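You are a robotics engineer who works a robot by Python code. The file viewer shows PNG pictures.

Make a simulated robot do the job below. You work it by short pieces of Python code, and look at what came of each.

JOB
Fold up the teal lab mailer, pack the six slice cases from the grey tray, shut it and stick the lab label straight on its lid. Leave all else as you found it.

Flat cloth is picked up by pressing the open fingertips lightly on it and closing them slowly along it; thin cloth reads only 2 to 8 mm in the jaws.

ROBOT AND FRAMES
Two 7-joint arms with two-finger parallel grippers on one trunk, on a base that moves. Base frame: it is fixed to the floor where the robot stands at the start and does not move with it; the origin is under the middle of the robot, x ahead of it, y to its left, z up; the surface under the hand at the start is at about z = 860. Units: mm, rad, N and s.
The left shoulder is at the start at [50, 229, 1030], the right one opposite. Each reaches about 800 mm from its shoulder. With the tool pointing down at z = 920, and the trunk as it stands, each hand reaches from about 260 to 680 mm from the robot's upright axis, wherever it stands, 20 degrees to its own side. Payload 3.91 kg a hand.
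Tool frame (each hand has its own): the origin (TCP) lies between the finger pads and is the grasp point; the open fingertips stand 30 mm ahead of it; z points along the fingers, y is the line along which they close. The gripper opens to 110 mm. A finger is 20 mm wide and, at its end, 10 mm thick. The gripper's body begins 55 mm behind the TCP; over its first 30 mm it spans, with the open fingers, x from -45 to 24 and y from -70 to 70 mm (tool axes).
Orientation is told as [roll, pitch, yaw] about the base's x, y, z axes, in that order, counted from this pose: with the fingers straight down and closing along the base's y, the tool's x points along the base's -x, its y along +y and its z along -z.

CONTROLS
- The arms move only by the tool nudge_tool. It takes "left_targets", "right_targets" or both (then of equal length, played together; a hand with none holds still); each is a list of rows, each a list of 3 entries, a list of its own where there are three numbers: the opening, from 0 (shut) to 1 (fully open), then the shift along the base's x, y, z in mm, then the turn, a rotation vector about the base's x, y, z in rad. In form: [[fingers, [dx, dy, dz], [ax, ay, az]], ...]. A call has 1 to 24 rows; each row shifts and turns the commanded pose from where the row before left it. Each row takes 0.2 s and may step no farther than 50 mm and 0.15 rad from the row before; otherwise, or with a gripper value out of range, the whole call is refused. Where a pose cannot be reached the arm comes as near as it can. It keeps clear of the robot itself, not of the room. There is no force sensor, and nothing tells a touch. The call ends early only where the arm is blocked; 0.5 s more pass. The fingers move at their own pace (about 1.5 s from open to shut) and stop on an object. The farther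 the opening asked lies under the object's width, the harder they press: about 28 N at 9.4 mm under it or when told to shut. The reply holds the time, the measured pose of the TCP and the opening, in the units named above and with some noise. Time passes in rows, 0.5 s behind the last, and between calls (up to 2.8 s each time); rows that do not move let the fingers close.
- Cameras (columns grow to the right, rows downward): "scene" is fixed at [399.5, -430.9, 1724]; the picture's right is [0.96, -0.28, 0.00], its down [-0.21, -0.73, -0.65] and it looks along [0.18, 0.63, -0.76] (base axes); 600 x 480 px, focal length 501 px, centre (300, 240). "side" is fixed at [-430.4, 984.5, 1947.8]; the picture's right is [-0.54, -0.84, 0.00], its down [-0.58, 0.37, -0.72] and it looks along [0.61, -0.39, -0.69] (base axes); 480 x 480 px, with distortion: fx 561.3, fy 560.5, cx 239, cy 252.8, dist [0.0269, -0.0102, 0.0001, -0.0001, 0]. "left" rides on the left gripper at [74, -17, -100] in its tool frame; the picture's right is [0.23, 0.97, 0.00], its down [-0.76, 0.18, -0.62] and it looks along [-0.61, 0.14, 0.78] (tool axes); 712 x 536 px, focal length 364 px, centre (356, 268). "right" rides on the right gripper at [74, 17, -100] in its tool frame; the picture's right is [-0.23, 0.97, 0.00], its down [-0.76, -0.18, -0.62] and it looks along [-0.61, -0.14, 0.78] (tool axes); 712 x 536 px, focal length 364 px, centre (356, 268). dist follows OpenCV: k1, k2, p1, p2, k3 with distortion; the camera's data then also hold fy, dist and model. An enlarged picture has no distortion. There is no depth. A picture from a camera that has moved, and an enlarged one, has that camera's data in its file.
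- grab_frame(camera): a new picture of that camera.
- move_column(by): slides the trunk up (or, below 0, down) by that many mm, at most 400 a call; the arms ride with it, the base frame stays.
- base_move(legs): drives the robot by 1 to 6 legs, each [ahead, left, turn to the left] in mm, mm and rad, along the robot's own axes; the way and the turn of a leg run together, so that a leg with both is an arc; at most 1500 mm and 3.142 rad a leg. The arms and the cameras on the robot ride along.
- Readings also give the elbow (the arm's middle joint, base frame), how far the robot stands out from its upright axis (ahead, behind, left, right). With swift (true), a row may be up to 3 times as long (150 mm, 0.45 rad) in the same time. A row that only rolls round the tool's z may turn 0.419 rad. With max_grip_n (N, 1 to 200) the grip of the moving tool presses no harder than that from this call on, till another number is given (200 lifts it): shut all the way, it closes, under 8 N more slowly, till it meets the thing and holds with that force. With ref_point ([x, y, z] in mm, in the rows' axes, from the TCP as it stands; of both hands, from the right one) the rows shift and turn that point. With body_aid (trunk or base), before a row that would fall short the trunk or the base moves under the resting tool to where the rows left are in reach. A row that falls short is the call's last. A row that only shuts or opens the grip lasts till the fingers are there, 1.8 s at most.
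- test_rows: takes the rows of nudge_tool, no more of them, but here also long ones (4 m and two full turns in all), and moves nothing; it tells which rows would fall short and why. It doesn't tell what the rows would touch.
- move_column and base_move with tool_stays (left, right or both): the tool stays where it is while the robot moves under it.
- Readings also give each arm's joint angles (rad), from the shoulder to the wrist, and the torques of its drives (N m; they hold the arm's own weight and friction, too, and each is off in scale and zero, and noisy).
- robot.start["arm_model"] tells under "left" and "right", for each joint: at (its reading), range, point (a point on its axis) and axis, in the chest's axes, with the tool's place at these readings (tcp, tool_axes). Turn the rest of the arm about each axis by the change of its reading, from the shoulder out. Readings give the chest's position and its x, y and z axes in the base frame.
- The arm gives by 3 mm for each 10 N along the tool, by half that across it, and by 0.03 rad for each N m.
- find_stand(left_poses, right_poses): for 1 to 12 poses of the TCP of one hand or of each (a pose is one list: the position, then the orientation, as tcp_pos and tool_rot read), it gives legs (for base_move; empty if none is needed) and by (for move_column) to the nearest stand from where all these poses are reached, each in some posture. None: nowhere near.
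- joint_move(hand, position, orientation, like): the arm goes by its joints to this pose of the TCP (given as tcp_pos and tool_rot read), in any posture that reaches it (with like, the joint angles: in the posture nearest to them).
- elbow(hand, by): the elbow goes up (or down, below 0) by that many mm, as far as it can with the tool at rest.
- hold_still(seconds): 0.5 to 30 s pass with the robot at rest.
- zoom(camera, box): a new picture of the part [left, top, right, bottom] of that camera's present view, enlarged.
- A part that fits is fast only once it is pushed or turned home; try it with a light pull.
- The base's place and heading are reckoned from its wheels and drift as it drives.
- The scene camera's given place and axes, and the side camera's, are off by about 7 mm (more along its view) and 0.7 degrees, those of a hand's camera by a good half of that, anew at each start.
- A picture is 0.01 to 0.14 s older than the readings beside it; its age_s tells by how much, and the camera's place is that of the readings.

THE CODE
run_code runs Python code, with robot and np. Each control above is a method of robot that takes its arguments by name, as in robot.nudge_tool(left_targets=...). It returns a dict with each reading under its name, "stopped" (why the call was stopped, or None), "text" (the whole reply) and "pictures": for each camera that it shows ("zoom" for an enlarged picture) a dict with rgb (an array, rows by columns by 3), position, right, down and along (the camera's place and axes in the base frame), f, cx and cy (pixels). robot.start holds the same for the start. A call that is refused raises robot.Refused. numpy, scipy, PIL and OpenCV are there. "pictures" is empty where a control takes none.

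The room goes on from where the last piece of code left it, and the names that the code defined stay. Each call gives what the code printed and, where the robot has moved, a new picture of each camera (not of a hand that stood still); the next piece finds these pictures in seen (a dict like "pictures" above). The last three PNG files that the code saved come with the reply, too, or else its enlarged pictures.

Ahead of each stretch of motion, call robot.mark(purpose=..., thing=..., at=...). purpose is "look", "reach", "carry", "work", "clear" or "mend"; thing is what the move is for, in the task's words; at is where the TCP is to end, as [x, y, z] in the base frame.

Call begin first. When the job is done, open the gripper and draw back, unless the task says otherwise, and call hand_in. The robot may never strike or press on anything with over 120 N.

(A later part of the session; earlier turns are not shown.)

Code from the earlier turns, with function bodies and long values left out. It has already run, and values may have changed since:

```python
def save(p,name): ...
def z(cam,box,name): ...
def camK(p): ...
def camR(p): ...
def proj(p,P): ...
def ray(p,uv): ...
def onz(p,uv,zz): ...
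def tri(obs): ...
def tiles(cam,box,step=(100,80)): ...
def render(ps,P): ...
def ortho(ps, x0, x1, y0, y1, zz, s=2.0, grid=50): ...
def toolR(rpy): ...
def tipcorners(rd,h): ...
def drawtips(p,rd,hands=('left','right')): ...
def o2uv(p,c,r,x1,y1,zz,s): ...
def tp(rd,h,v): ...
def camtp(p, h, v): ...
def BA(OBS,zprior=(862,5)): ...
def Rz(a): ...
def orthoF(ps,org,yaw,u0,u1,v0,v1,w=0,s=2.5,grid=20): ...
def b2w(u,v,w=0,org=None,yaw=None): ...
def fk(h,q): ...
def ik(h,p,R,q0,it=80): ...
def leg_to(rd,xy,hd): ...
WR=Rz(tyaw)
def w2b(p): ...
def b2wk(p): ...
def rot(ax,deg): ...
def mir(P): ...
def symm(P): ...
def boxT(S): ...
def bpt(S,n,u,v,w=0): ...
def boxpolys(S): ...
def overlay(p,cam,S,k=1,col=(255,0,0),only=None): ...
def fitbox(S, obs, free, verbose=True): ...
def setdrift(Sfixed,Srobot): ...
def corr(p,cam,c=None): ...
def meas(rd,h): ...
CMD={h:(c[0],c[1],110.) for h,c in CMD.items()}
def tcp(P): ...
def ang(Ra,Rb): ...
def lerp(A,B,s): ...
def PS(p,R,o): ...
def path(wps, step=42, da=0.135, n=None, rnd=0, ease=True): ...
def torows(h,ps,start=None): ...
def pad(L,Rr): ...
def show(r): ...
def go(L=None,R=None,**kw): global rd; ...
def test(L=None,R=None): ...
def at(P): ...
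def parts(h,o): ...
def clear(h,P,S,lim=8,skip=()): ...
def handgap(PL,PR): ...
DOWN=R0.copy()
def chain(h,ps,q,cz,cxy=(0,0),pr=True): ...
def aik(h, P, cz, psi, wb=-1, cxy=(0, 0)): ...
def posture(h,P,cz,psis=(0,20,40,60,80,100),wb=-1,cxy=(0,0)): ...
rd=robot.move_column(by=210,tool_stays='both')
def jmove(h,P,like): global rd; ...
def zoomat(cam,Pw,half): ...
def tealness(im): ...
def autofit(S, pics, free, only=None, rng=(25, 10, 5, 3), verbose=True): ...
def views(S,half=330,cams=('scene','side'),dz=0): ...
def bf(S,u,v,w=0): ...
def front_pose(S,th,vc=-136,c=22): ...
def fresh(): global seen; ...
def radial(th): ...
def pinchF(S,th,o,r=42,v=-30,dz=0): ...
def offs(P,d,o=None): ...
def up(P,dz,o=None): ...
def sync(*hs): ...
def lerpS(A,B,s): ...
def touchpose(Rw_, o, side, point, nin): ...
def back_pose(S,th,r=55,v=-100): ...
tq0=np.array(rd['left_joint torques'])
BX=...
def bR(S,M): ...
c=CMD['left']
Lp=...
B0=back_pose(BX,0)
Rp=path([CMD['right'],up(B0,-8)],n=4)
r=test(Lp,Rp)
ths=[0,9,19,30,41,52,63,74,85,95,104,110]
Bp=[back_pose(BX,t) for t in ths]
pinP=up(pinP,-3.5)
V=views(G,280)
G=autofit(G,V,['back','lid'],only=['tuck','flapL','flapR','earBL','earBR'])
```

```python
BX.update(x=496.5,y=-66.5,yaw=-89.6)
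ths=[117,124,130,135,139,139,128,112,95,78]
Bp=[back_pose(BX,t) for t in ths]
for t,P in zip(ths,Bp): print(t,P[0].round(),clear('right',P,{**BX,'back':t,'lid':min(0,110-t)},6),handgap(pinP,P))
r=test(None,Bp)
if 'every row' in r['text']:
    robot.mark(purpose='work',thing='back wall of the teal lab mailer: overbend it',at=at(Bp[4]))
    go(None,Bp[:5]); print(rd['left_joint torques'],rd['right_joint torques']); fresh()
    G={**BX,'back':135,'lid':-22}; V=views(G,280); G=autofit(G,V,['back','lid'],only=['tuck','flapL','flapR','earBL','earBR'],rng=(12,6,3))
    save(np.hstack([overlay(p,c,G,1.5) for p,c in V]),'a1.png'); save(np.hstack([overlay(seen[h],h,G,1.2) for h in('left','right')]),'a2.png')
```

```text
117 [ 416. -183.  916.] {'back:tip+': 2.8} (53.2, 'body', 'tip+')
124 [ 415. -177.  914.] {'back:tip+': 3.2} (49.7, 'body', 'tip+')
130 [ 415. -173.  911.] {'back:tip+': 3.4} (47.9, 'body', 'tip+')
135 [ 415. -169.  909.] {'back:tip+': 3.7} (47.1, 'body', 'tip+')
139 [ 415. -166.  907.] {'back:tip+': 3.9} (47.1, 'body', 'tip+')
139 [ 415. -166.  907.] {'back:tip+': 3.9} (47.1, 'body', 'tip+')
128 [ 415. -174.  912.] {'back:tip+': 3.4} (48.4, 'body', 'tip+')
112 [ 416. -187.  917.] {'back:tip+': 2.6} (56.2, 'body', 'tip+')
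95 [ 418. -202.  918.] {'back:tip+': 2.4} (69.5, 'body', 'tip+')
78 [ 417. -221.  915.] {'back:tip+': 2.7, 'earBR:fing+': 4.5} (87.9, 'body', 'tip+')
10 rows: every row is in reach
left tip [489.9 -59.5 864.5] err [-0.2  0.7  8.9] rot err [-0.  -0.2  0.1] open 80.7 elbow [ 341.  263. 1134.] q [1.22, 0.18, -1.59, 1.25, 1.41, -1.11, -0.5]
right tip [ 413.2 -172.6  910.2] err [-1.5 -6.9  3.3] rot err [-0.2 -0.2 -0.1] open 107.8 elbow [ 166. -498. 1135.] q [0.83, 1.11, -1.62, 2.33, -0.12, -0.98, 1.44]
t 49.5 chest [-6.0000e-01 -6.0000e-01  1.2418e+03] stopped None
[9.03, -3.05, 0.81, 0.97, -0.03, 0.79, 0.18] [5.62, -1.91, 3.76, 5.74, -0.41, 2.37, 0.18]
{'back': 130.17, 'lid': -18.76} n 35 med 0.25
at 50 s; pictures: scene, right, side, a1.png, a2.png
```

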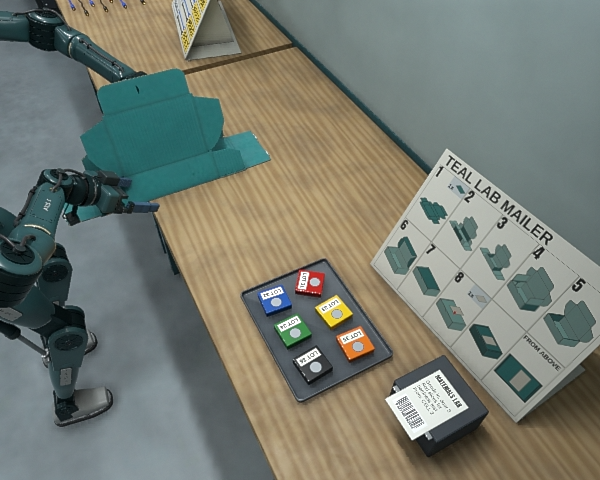

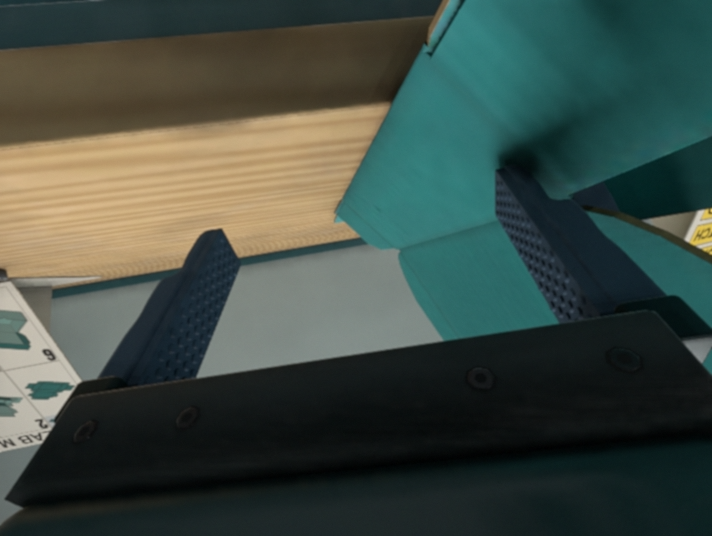

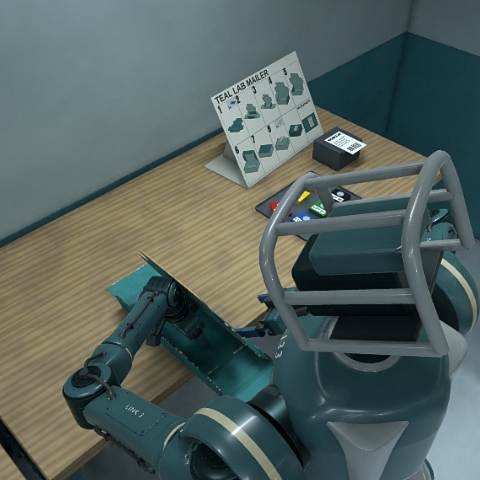

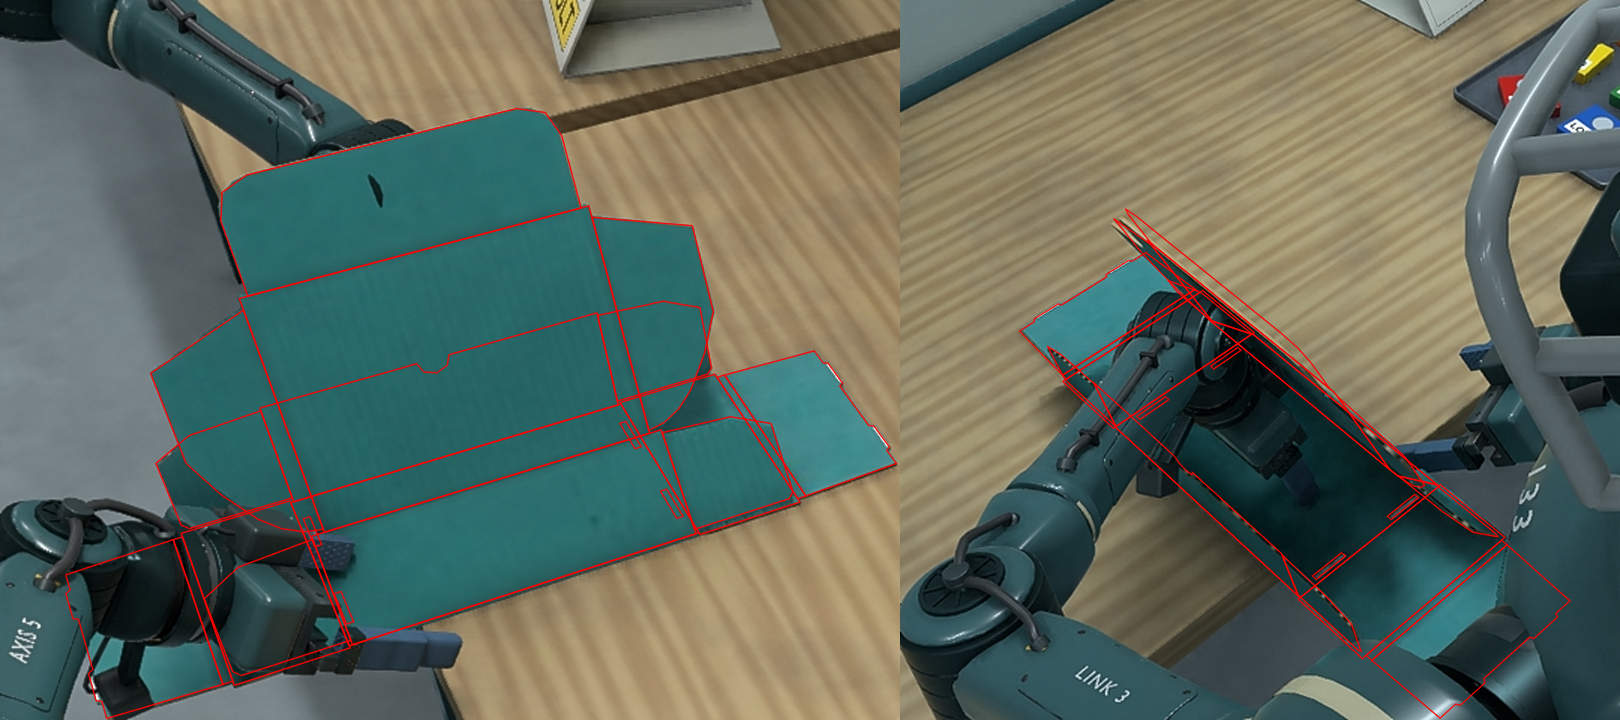

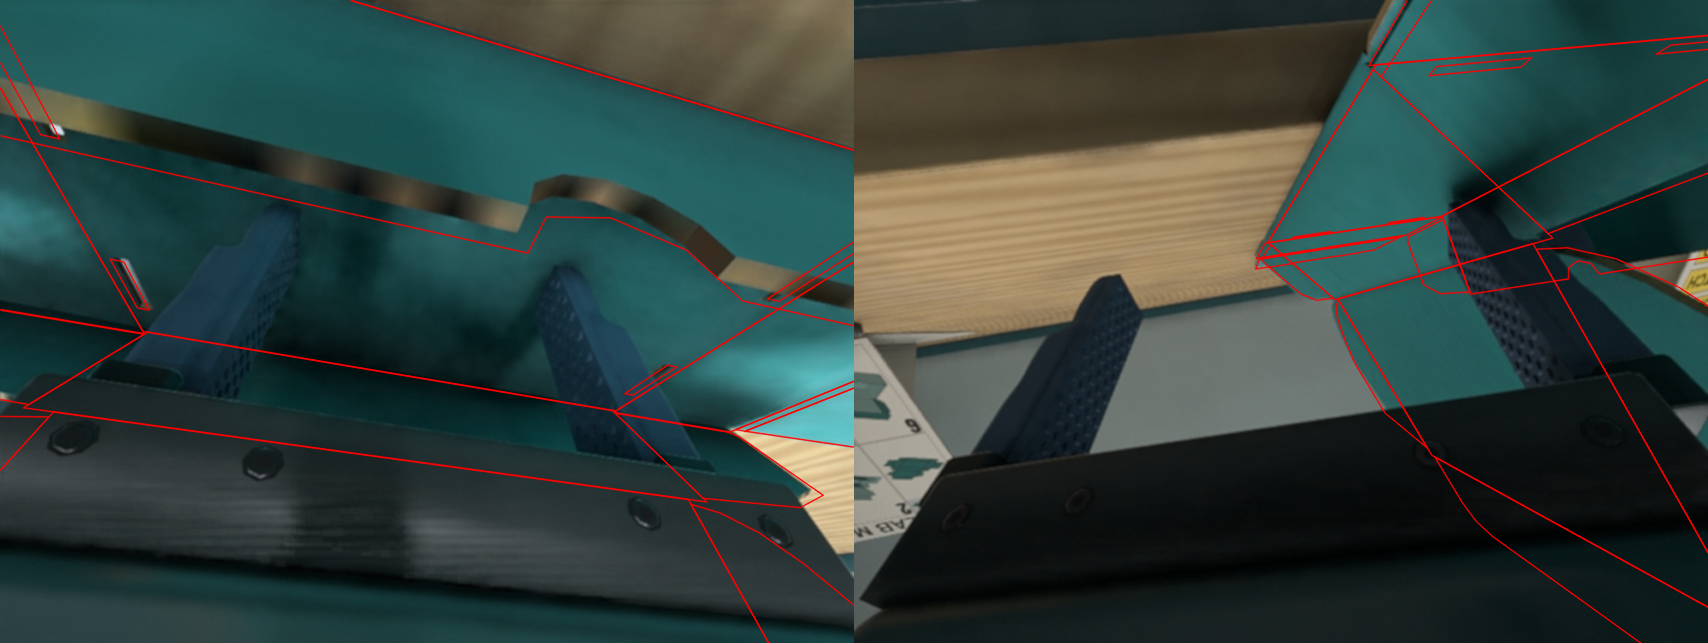

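```python
ths=[143,147,147,134,118,100,82,66]
Bp=[back_pose(BX,t) for t in ths]
robot.mark(purpose='work',thing='back wall of the teal lab mailer: overbend it and let go',at=at(Bp[-1]))
go(None,Bp); print(rd['left_joint torques'],rd['right_joint torques']); fresh()
G={**BX,'back':88,'lid':-8}; V=views(G,280); G=autofit(G,V,['x','y','yaw'],only=['inL','inR','earFL','earFR'],rng=(10,5,3)); G=autofit(G,V,['back','lid'],only=['tuck','flapL','flapR','earBL','earBR'])
save(np.hstack([overlay(p,c,G,1.5) for p,c in V]),'a1.png'); save(np.hstack([overlay(seen[h],h,G,1.2) for h in('left','right')]),'a2.png')
```

```text
Traceback (most recent call last):
  File "code39", line 5, in <module>
    go(None,Bp); print(rd['left_joint torques'],rd['right_joint torques']); fresh()
    ~~^^^^^^^^^
  File "code14", line 73, in go
    rd=robot.nudge_tool(**args,**kw)
Refused: row 6 steps farther than a row can; nothing moved
at 50 s; pictures: scene, side
```

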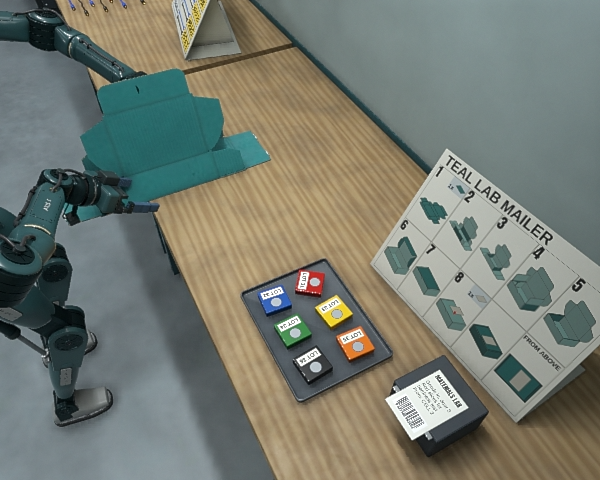

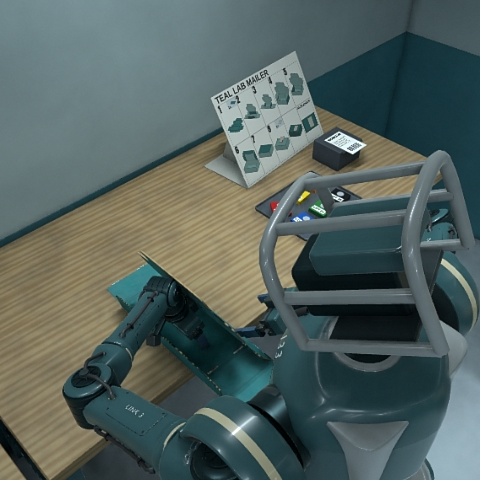

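```python
def back_pose2(S,th,Rw_,r=55,v=-100):
    R,t=boxT({**S,'back':th})['back']
    return touchpose(Rw_,110,1,R@np.array([76+r,v,-2.7])+t,R[:,2])
ths=[143,147,147,134,118,100,84,70]
Bp=[back_pose2(BX,t,CMD['right'][1]) for t in ths]
print([clear('right',P,{**BX,'back':max(t,85),'lid':min(-8,110-t)},6) for t,P in zip(ths,Bp)])
robot.mark(purpose='work',thing='back wall of the teal lab mailer: overbend it and let go',at=at(Bp[-1]))
go(None,Bp); print(rd['left_joint torques'],rd['right_joint torques']); fresh()
G={**BX,'back':88,'lid':-8}; V=views(G,280); G=autofit(G,V,['x','y','yaw'],only=['inL','inR','earFL','earFR'],rng=(10,5,3)); G=autofit(G,V,['back','lid'],only=['tuck','flapL','flapR','earBL','earBR'])
save(np.hstack([overlay(p,c,G,1.5) for p,c in V]),'a1.png'); save(np.hstack([overlay(seen[h],h,G,1.2) for h in('left','right')]),'a2.png')
```

```text
[{'back:tip+': 3.8}, {'back:tip+': 3.7}, {'back:tip+': 3.7}, {'back:tip+': 3.6}, {'back:tip+': 3.0}, {'back:tip+': 2.5, 'lid:tip+': 5.5, 'earBR:tip+': 5.9, 'flapR:fing+': 5.3}, {'back:tip+': 3.9, 'lid:tip+': 5.6, 'earBR:fing+': 5.9, 'flapR:tip+': 5.8, 'flapR:fing+': 2.5, 'flapR:blk+': 1.9, 'flapR:body': -2.8}, {}]
left tip [489.1 -57.9 865.1] err [-0.9  2.3  9.5] rot err [-0.2 -0.1 -0.2] open 80.7 elbow [ 341.  263. 1134.] q [1.22, 0.18, -1.58, 1.25, 1.41, -1.11, -0.51]
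right tip [ 413.5 -230.6  910.1] err [-1.7 -0.9 -0.8] rot err [ 0.2 -0.   0.1] open 110.1 elbow [ 122. -524. 1174.] q [0.81, 1.32, -1.59, 2.31, -0.14, -0.75, 1.46]
t 51.6 chest [3.0000e-01 1.0000e-01 1.2404e+03] stopped None
[8.89, -3.22, 0.01, 0.76, -0.2, 0.55, 0.24] [5.15, 5.33, 4.2, 3.0, -0.42, 0.09, 0.05]
{'x': 496.75, 'y': -66.09, 'yaw': -90.22} n 49 med 0.4
{'back': 85.59, 'lid': -1.73} n 58 med 0.25
at 52 s; pictures: scene, right, side, a1.png, a2.png
```

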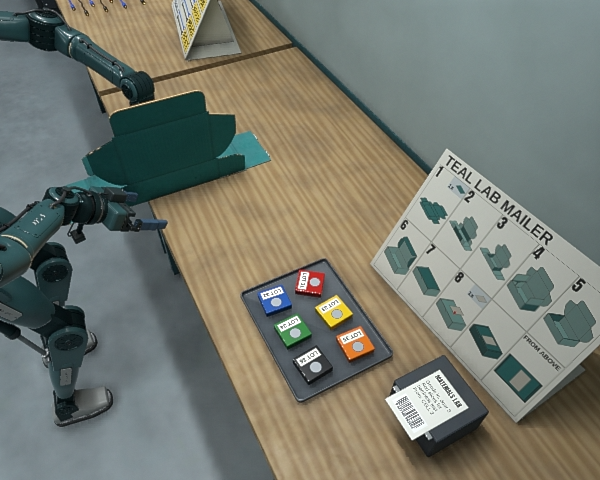

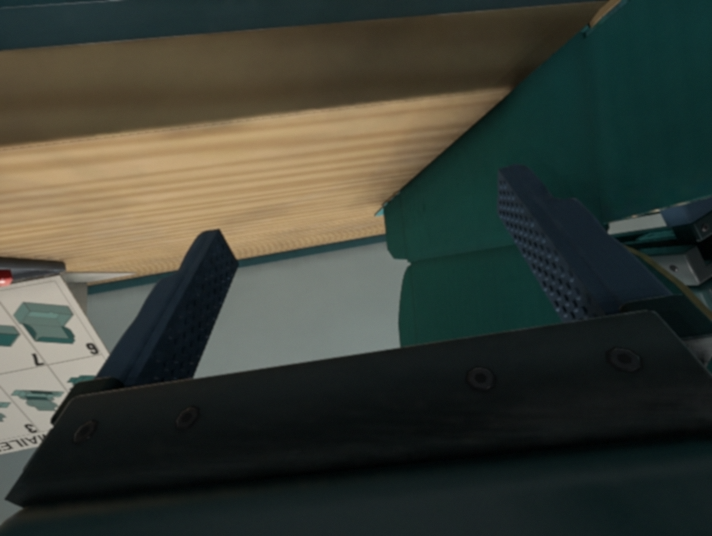

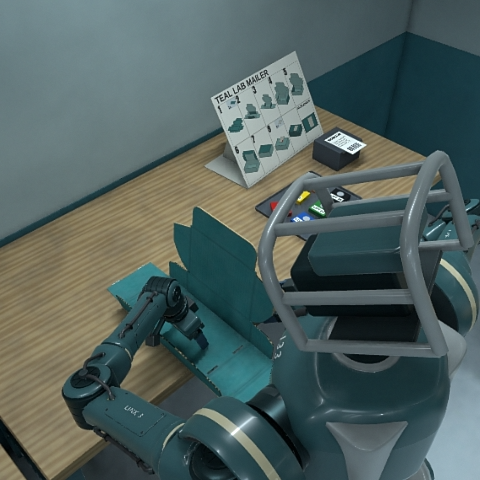

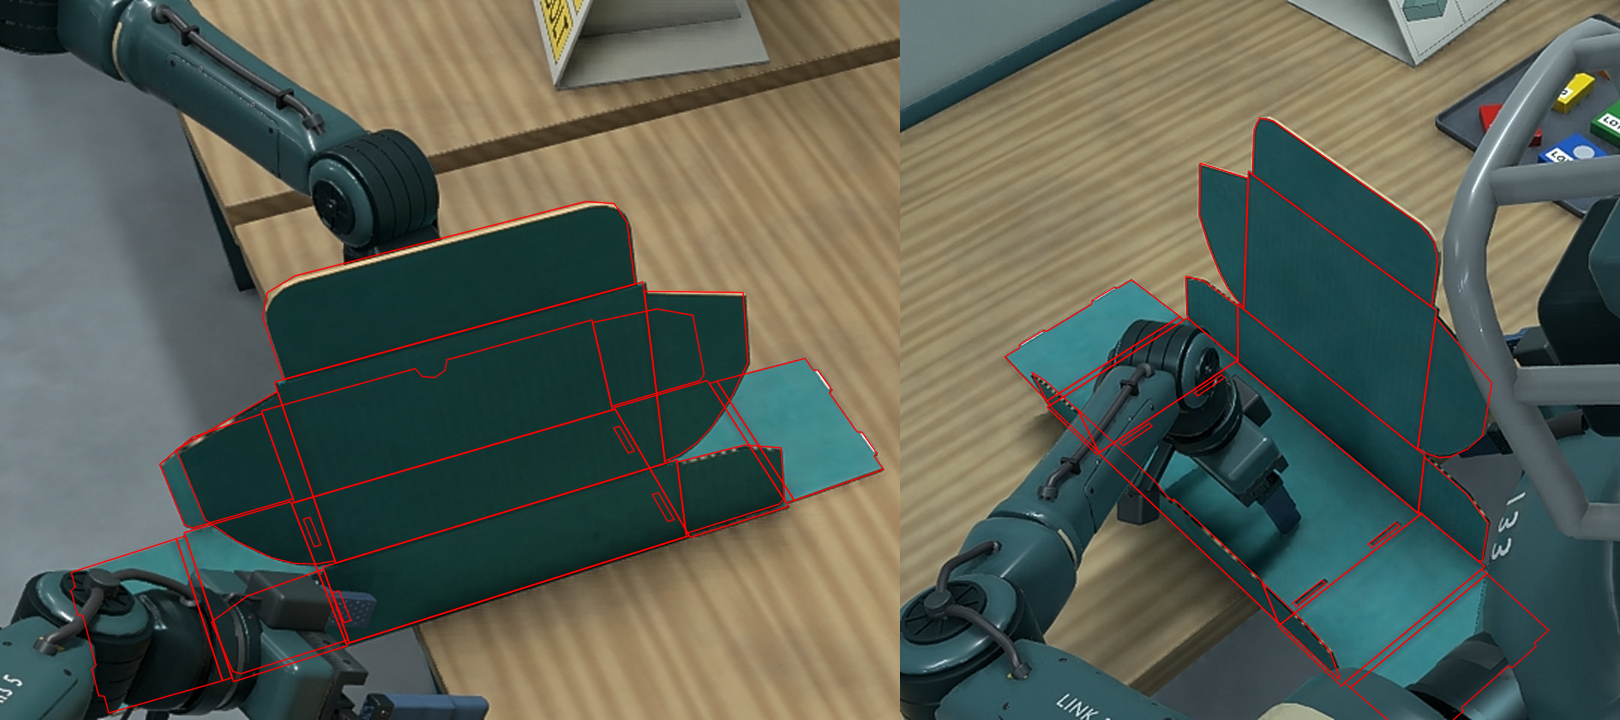

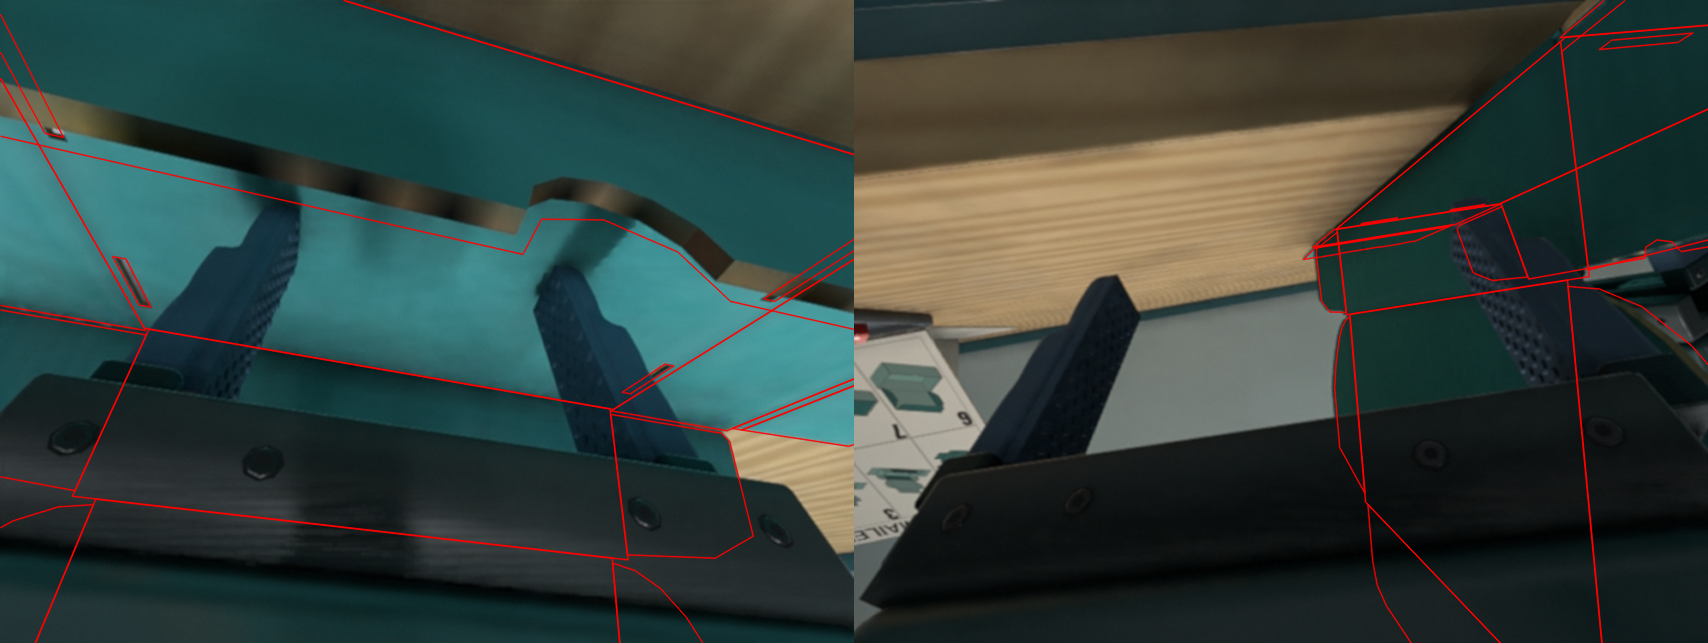

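```python
BX=dict(G); BX['front']=78
def tiltR(out,fwd=0,h='right'):
    # fingers point inward by 'out' degrees and forward by 'fwd'
    return rot('x',out if h=='right' else -out)@rot('y',-fwd)@DOWN
print(tiltR(30,10)[:,2])
Pg=pinchF(BX,79,28,r=42,v=32)
c=CMD['left']
Lp=path([c,up(c,16),PS(bf(BX,-35,8,70),lerp(c,Pg,.3)[1],60),PS(bf(BX,-68,24,100),lerp(c,Pg,.7)[1],34),offs(Pg,[0,0,-55]),offs(Pg,[0,0,-34])],rnd=[0,20,20,12])
Rwait=PS([335,-300,925],tiltR(33,12),12)
Rp=path([CMD['right'],PS([385,-285,915],lerp(CMD['right'],Rwait,.3)[1],80),Rwait],rnd=20,n=len(Lp)-2)
Lp,Rp=pad(Lp,Rp)
for a,b in zip(Lp,Rp): print(a[0].round(),clear('left',a,BX),clear('right',b,BX))
test(Lp,Rp)
```

```text
[ 0.17364818  0.49240388 -0.85286853]
[490. -59. 873.] {'base:tip+': 7.4, 'base:tip-': 7.1} {}
[495. -52. 890.] {} {}
[499. -44. 907.] {} {}
[502. -36. 922.] {} {}
[506. -29. 933.] {} {}
[509. -22. 941.] {} {}
[513. -15. 948.] {} {}
[516.  -8. 953.] {} {}
[519.  -1. 958.] {} {}
[522.   5. 960.] {} {}
[524.  13. 960.] {} {}
[526.  20. 959.] {} {}
[529.  26. 953.] {} {}
[529.  24. 937.] {} {}
14 rows: every row is in reach
at 52 s; pictures: scene, side
```

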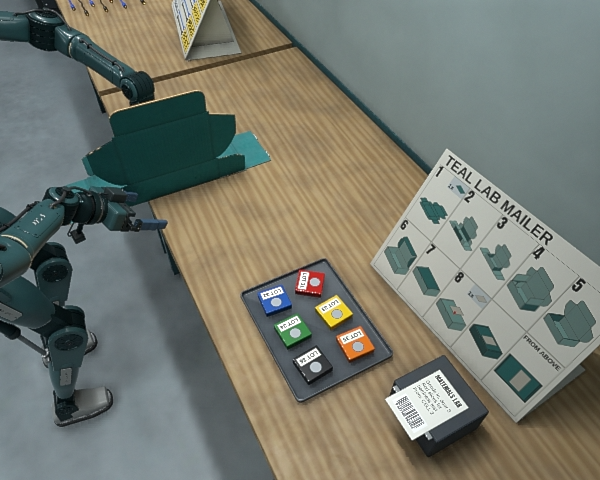

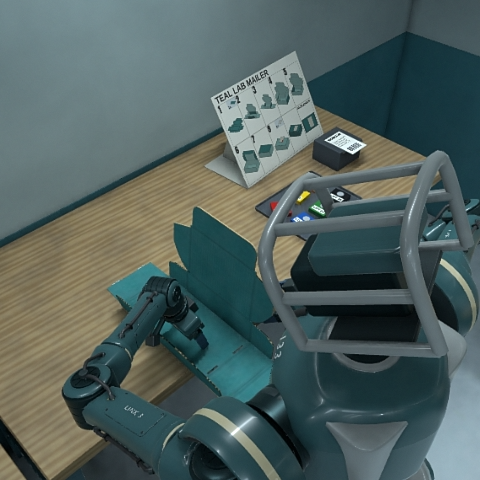

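```python
Lp=Lp[:-1]+[offs(Pg,[0,0,-36]),offs(Pg,[0,0,-16]),offs(Pg,[0,0,-4]),Pg,offs(Pg,[0,0,0],0)]
robot.mark(purpose='reach',thing='front wall of the teal lab mailer',at=at(Pg))
go(Lp,Rp)
if 1.5<rd['left_opening']<4.5:
    S3=dict(x=452,y=0,yaw=0); d0=meas(rd,'left')[0]-CMD['left'][0]
    W=[CMD['left']]+[pinchF(lerpS(BX,S3,s),79,0,r=42,v=32,dz=.8) for s in np.linspace(0,1,13)[1:]]
    Ls_=path(W,da=.125)
    robot.mark(purpose='carry',thing='teal lab mailer: turn it back',at=at(Ls_[-1]))
    go(Ls_); fresh()
    G={**BX,**S3}; V=views(G,300); G=autofit(G,V,['x','y','yaw'],only=['inL','inR','earFL','earFR','earBL','earBR'],rng=(10,5,3)); BX=autofit(G,V,['back','lid'],only=['tuck','flapL','flapR','earBL','earBR'],rng=(10,5,3))
    save(np.hstack([overlay(p,c,BX,1.5) for p,c in V]),'a1.png'); save(np.hstack([overlay(seen[h],h,BX,1.2) for h in('left','right')]),'a2.png')
```

```text
left tip [527.3  19.2 902.9] err [-1.7  1.4 -0.5] rot err [-0.3  0.4  0.1] open 2.8 elbow [ 347.  298. 1166.] q [1.34, 0.28, -1.59, 1.24, 1.51, -1.26, -2.2]
right tip [ 334.  -300.9  923.1] err [-1.  -0.9 -1.9] rot err [0.  0.1 0.1] open 11.9 elbow [  49. -540. 1241.] q [0.96, 1.65, -1.48, 2.13, 1.9, -0.7, 0.23]
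t 56.9 chest [ 7.000e-01 -1.000e-01  1.237e+03] stopped None
left tip [366.8  33.1 903.6] err [-1.2  1.1 -0.7] rot err [-0.3 -0.2  0.2] open 2.8 elbow [ 325.  334. 1131.] q [1.21, 0.41, -1.62, 2.03, 0.99, -1.56, 0.07]
right tip [ 333.9 -300.9  923. ] err [-1.1 -0.9 -2. ] rot err [0.  0.1 0.1] open 11.9 elbow [  51. -539. 1242.] q [0.96, 1.64, -1.49, 2.12, 1.9, -0.69, 0.22]
t 60.4 chest [ 1.1000e+00 -1.1000e+00  1.2398e+03] stopped None
{'x': 451.98, 'y': 2.36, 'yaw': 0.34} n 74 med 0.83
{'back': 84.58, 'lid': -2.14} n 157 med 0.42
at 60 s; pictures: scene, right, left, side, a1.png, a2.png
```

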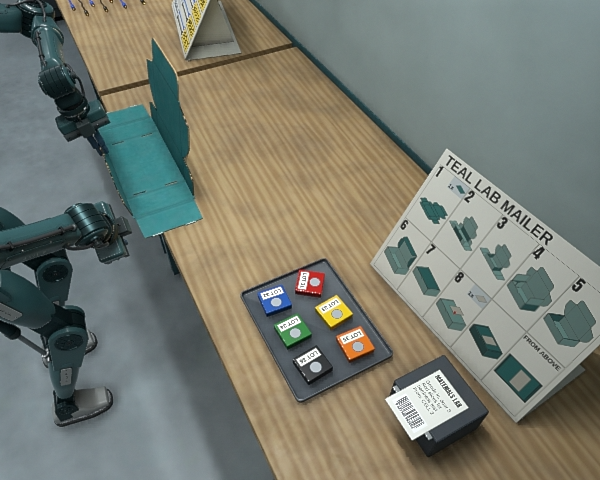

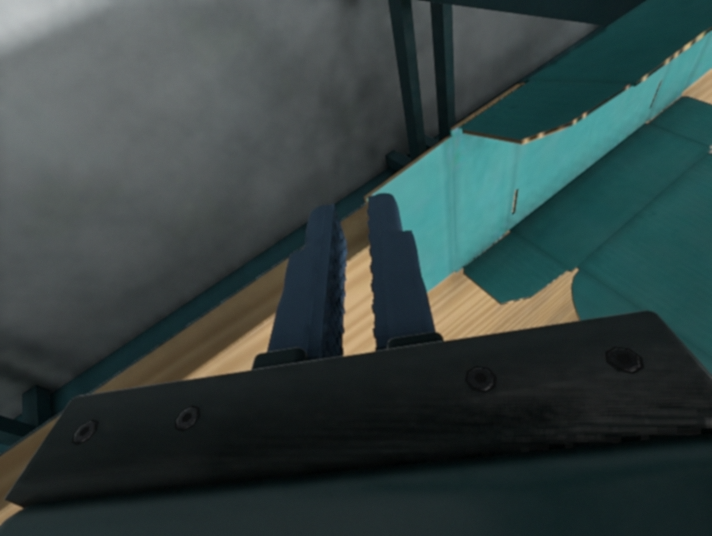

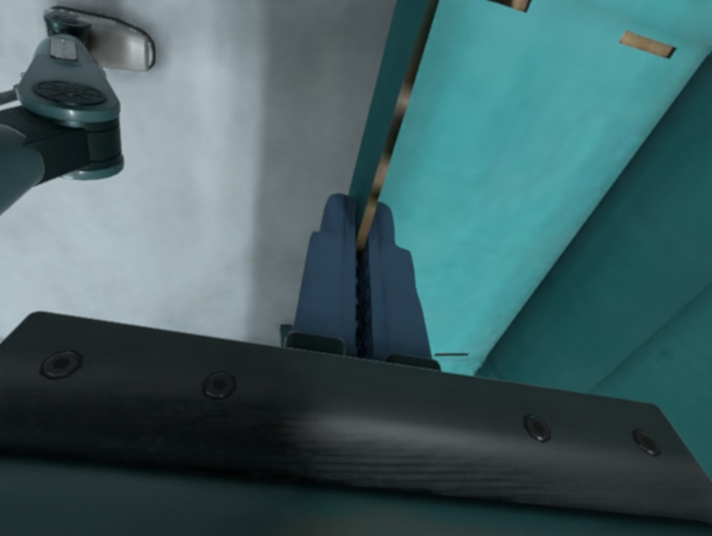

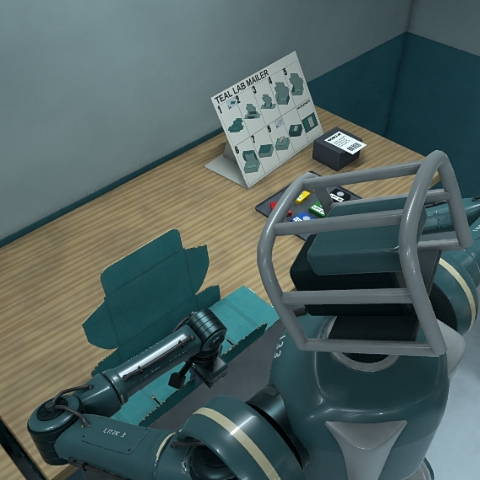

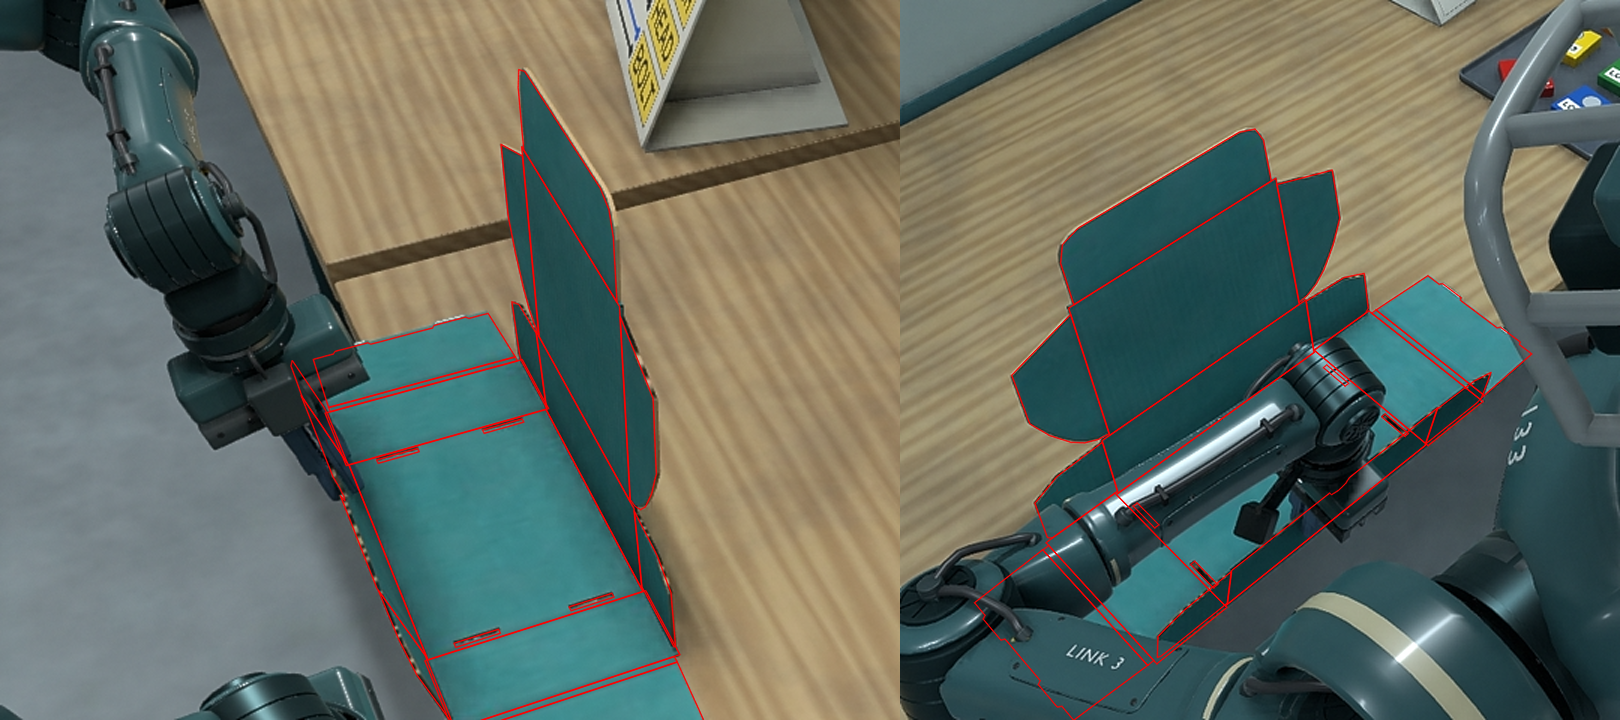

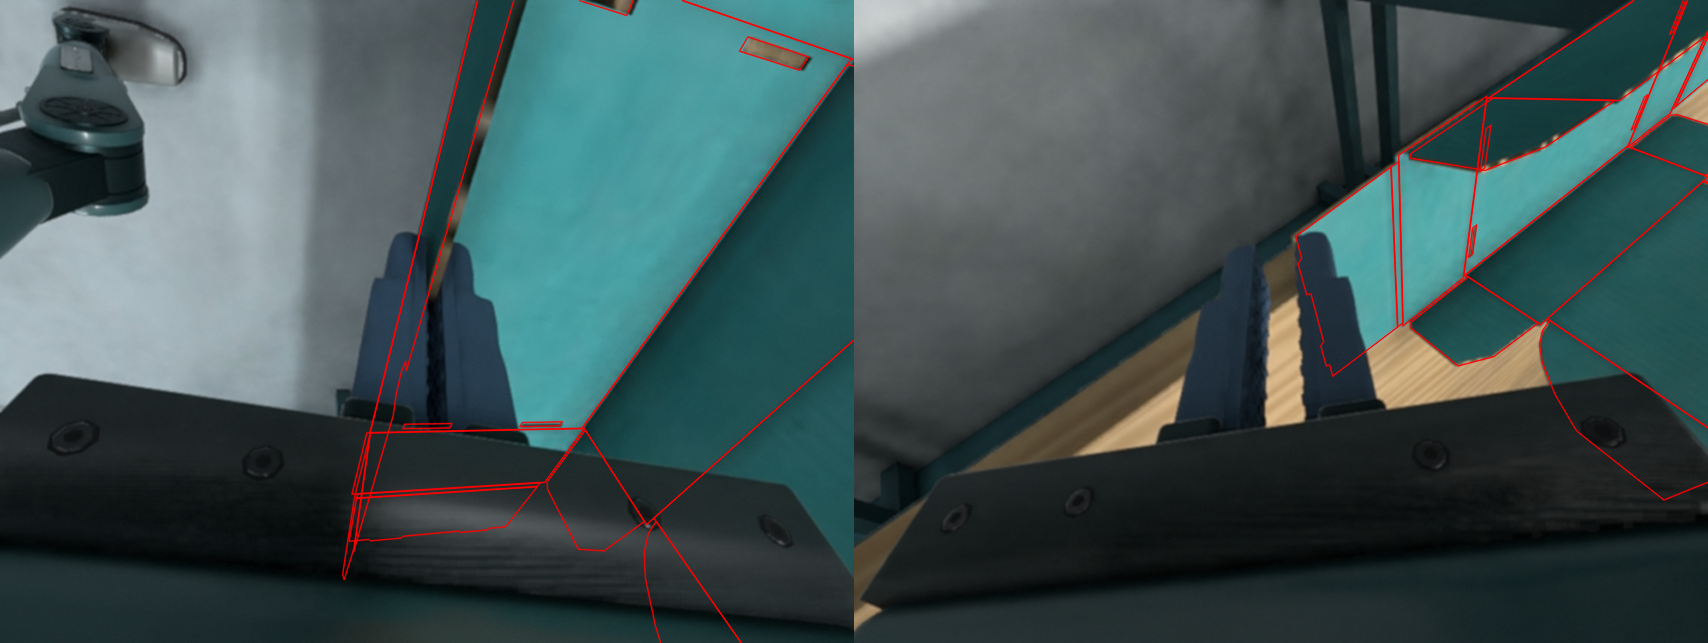

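```python
BX.update(x=451.5,y=1.8,yaw=0.3)
RLp=bR(BX,rot('x',-20)@rot('z',-90)@DOWN)
pinP=PS(bf(BX,18,42,3.4-11),RLp,36)
c=CMD['left']
Lp=[offs(c,[0,0,0],14),offs(c,[0,0,0],28)]+path([offs(c,[0,0,0],28),PS(bf(BX,-93,34,96),c[1],30),PS(bf(BX,8,42,92),lerp(c,pinP,.8)[1],36),up(pinP,26)],rnd=25,step=30)+[up(pinP,14),up(pinP,6),pinP]
RE=bR(BX,tiltR(33,15))
def wallF(S,th,r=52,v=-14):
    R,t=boxT({**S,'front':th})['front']; return touchpose(RE,0,0,R@np.array([-76-r,v,-2.7])+t,R[:,2])
F0=wallF(BX,78); F0=PS(F0[0]+[-14,0,0],RE,0)
Rp=[CMD['right']]*6+path([CMD['right'],PS([332,-120,918],RE,0),F0],rnd=50,n=len(Lp)-6)
for a,b in zip(Lp,Rp): print(a[0].round(),clear('left',a,BX),b[0].round(),clear('right',b,BX),handgap(a,b))
ths=[80,94,107,119,130,138,144,144,130,110,90,72]
Fp=[wallF(BX,t) for t in ths]
for t,P in zip(ths,Fp): print(t,P[0].round(),clear('right',P,{**BX,'front':t}),clear('left',pinP,{**BX,'front':min(t,140)},skip=['base']),handgap(pinP,P))
test(Lp+[pinP]*len(Fp),Rp+Fp)
```

```text
[368.  32. 904.] {'front:tip-': 5.2, 'front:fing-': 5.1} [ 335. -300.  925.] {} (268.0, 'wrist', 'body')
[368.  32. 904.] {} [ 335. -300.  925.] {} (268.0, 'wrist', 'body')
[366.  33. 918.] {} [ 335. -300.  925.] {} (269.6, 'wrist', 'body')
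[362.  35. 944.] {} [ 335. -300.  925.] {} (273.6, 'motor', 'body')
[381.  37. 958.] {} [ 335. -300.  925.] {} (281.3, 'body', 'body')
[407.  39. 957.] {} [ 335. -300.  925.] {} (291.5, 'body', 'body')
[433.  42. 956.] {} [ 335. -279.  924.] {} (283.1, 'body', 'body')
[456.  43. 947.] {} [ 334. -238.  923.] {} (253.9, 'body', 'body')
[464.  44. 921.] {} [ 333. -197.  921.] {} (219.9, 'body', 'body')
[467.  44. 895.] {'lid:body': 1.7, 'flapL:body': 7.0} [ 333. -156.  919.] {} (188.2, 'body', 'body')
[469.  44. 881.] {'lid:body': -2.0, 'flapL:body': 3.3} [ 333. -115.  917.] {} (155.7, 'body', 'body')
[469.  44. 869.] {'base:tip+': 3.4, 'base:tip-': 3.4, 'back:body': 7.4, 'lid:body': -3.3, 'flapL:body': 3.1, 'table:tip+': 5.3, 'table:tip-': 5.3} [334. -74. 915.] {} (119.7, 'body', 'tip+')
[469.  44. 861.] {'base:tip+': -3.0, 'base:tip-': -3.6, 'back:body': -0.4, 'lid:body': -4.0, 'flapL:body': 3.1, 'table:tip+': -2.7, 'table:tip-': -2.7} [336. -33. 912.] {} (85.9, 'body', 'tip+')
[469.  44. 855.] {'base:tip+': -3.0, 'base:tip-': -4.0, 'back:body': -4.7, 'lid:body': -4.7, 'flapL:body': 3.1, 'table:tip+': -8.7, 'table:tip-': -8.7} [337. -13. 911.] {} (71.1, 'body', 'tip+')
80 [353. -13. 912.] {'front:tip+': 2.9, 'front:fing+': 6.5, 'front:tip-': 3.9, 'front:fing-': 6.0} {'back:body': -4.7, 'lid:body': -4.7, 'flapL:body': 3.1, 'table:tip+': -8.7, 'table:tip-': -8.7} (59.9, 'body', 'tip+')
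94 [367. -13. 916.] {'front:tip+': 3.2, 'front:tip-': 2.9} {'back:body': -4.7, 'lid:body': -4.7, 'flapL:body': 3.1, 'table:tip+': -8.7, 'table:tip-': -8.7} (50.7, 'body', 'tip+')
107 [379. -13. 916.] {'front:tip+': 4.2, 'front:tip-': 2.9} {'front:body': 3.2, 'back:body': -4.7, 'lid:body': -4.7, 'flapL:body': 3.1, 'table:tip+': -8.7, 'table:tip-': -8.7} (46.0, 'body', 'tip+')
119 [390. -13. 915.] {'front:tip+': 5.6, 'front:tip-': 3.5} {'front:body': 2.0, 'back:body': -4.7, 'lid:body': -4.7, 'flapL:body': 3.1, 'table:tip+': -8.7, 'table:tip-': -8.7} (45.6, 'body', 'tip+')
130 [400. -12. 910.] {'front:tip+': 6.0, 'front:tip-': 2.7} {'back:body': -4.7, 'lid:body': -4.7, 'flapL:body': 3.1, 'table:tip+': -8.7, 'table:tip-': -8.7} (45.6, 'body', 'fing+')
138 [407. -12. 906.] {'front:tip+': 6.4, 'front:tip-': 2.8} {'front:blk-': 7.4, 'back:body': -4.7, 'lid:body': -4.7, 'flapL:body': 3.1, 'table:tip+': -8.7, 'table:tip-': -8.7} (46.4, 'body', 'fing+')
144 [411. -12. 902.] {'front:tip+': 6.7, 'front:tip-': 3.1} {'front:fing-': 6.6, 'back:body': -4.7, 'lid:body': -4.7, 'flapL:body': 3.1, 'table:tip+': -8.7, 'table:tip-': -8.7} (47.7, 'body', 'fing+')
144 [411. -12. 902.] {'front:tip+': 6.7, 'front:tip-': 3.1} {'front:fing-': 6.6, 'back:body': -4.7, 'lid:body': -4.7, 'flapL:body': 3.1, 'table:tip+': -8.7, 'table:tip-': -8.7} (47.7, 'body', 'fing+')
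130 [400. -12. 910.] {'front:tip+': 6.0, 'front:tip-': 2.7} {'back:body': -4.7, 'lid:body': -4.7, 'flapL:body': 3.1, 'table:tip+': -8.7, 'table:tip-': -8.7} (45.6, 'body', 'fing+')
110 [381. -13. 916.] {'front:tip+': 4.6, 'front:tip-': 3.0} {'front:body': -0.3, 'back:body': -4.7, 'lid:body': -4.7, 'flapL:body': 3.1, 'table:tip+': -8.7, 'table:tip-': -8.7} (45.5, 'body', 'tip+')
90 [363. -13. 915.] {'front:tip+': 2.9, 'front:tip-': 2.7} {'back:body': -4.7, 'lid:body': -4.7, 'flapL:body': 3.1, 'table:tip+': -8.7, 'table:tip-': -8.7} (52.7, 'body', 'tip+')
72 [346. -13. 908.] {'front:tip+': 2.5, 'front:fing+': 3.8, 'front:tip-': 4.2, 'front:fing-': 3.6} {'back:body': -4.7, 'lid:body': -4.7, 'flapL:body': 3.1, 'table:tip+': -8.7, 'table:tip-': -8.7} (66.5, 'body', 'tip+')
26 rows: every row is in reach
at 60 s; pictures: scene, side
```

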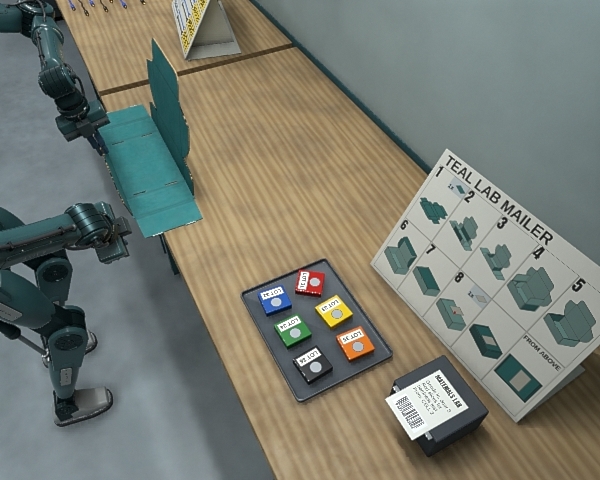

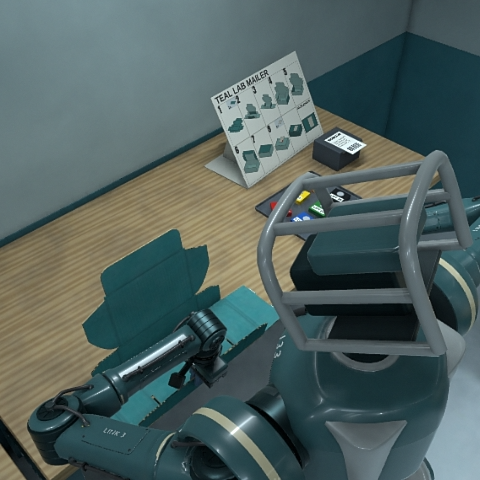

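```python
def totool(h,uv,zt):
    c=corr(seen[h],h); m=meas(rd,h); o=(b2wk(c['position'])-tcp(m))@m[1]; v=(ray(c,uv)@WR)@m[1]
    return o+v*(zt-o[2])/v[2]
print(totool('left',(35,312),-55),totool('left',(653,404),-55),totool('right',(655,311),-55),totool('right',(76,396),-55))
print('block',totool('left',(286,336),-42),totool('left',(440,362),-42),'step',totool('left',(312,233),5),totool('left',(412,251),5))
```

```text
[ 22.87119308 -54.3101452  -55.        ] [ 22.54700221  56.47054963 -55.        ] [ 20.15891886  55.28932354 -55.        ] [ 21.13123785 -56.47685903 -55.        ]
block [ 10.73153439 -16.5342553  -42.        ] [  9.84845766  19.2191942  -42.        ] step [  7.0042951  -14.64820383   5.        ] [ 7.61549234 19.23262456  5.        ]
at 60 s; pictures: none, as the robot has not moved
```

```python
def parts(h,o):
    y=o/2; cy=-17 if h=='left' else 17; P={}
    for s,nm in((1,'+'),(-1,'-')):
        P['tip'+nm]=((0,s*(y+5),17),(10,5,13)); P['fing'+nm]=((0,s*(y+8),-18),(11,8,23)); P['blk'+nm]=((0,s*(y+8),-47),(13,9,8))
    P['rack']=((0,0,-65),(10,y+16,10))
    P['body']=((-4,0,-70),(28,57,15)); P['bump']=((-35,0,-88),(11,25,28)); P['motor']=((-3,0,-102),(33,55,17)); P['wrist']=((0,0,-175),(48,50,60)); P['cam']=((74,cy,-108),(19,19,20)); P['arm']=((50,cy/2,-130),(15,12,12))
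    return P
robot.mark(purpose='reach',thing='floor and front wall of the teal lab mailer',at=at(pinP))
go(Lp,Rp); print(rd['left_joint torques'])
robot.mark(purpose='work',thing='front wall of the teal lab mailer: overbend it',at=at(Fp[-1]))
go(None,Fp); fresh(); print(rd['left_joint torques'])
BX['front']=88
V=views(BX,300); BX=autofit(BX,V,['x','y','yaw'],only=['inL','inR','earBL','earBR','flapL','flapR','tuck'],rng=(10,5,3))
save(np.hstack([overlay(p,c,BX,1.5) for p,c in V]),'a1.png'); save(np.hstack([overlay(seen[h],h,BX,1.2) for h in('left','right')]),'a2.png')
```

```text
left tip [467.6  43.4 866.3] err [-1.6 -0.4 10.9] rot err [-0.4 -0.2  0.3] open 35.9 elbow [ 295.  368. 1106.] q [1.07, 0.52, -1.41, 1.56, 1.33, -1.17, -0.58]
right tip [338.  -16.3 911.1] err [ 0.5 -3.6  0.1] rot err [0.1 0.2 0.2] open 0.2 elbow [ 248. -427. 1098.] q [0.95, 0.77, -1.52, 2.27, 0.73, -0.98, 1.65]
t 64.8 chest [-7.0000e-01 -5.0000e-01  1.2386e+03] stopped None
[8.08, -0.12, -0.21, -0.13, -1.09, 0.44, 0.02]
left tip [468.2  44.3 866. ] err [-1.1  0.4 10.6] rot err [-0.5 -0.3  0.5] open 35.9 elbow [ 295.  368. 1106.] q [1.07, 0.52, -1.4, 1.56, 1.33, -1.17, -0.58]
right tip [346.6 -14.7 907. ] err [ 0.5 -2.  -1.1] rot err [0.2 0.1 0. ] open 0.2 elbow [ 250. -429. 1101.] q [0.96, 0.76, -1.53, 2.24, 0.73, -0.96, 1.64]
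t 67.6 chest [-4.0000e-01 -6.0000e-01  1.2386e+03] stopped None
[7.51, -0.22, -0.79, 0.32, -0.56, -0.19, -0.06]
{'x': 455.82, 'y': 2.83, 'yaw': 1.03} n 168 med 0.42
at 68 s; pictures: scene, right, left, side, a1.png, a2.png
```

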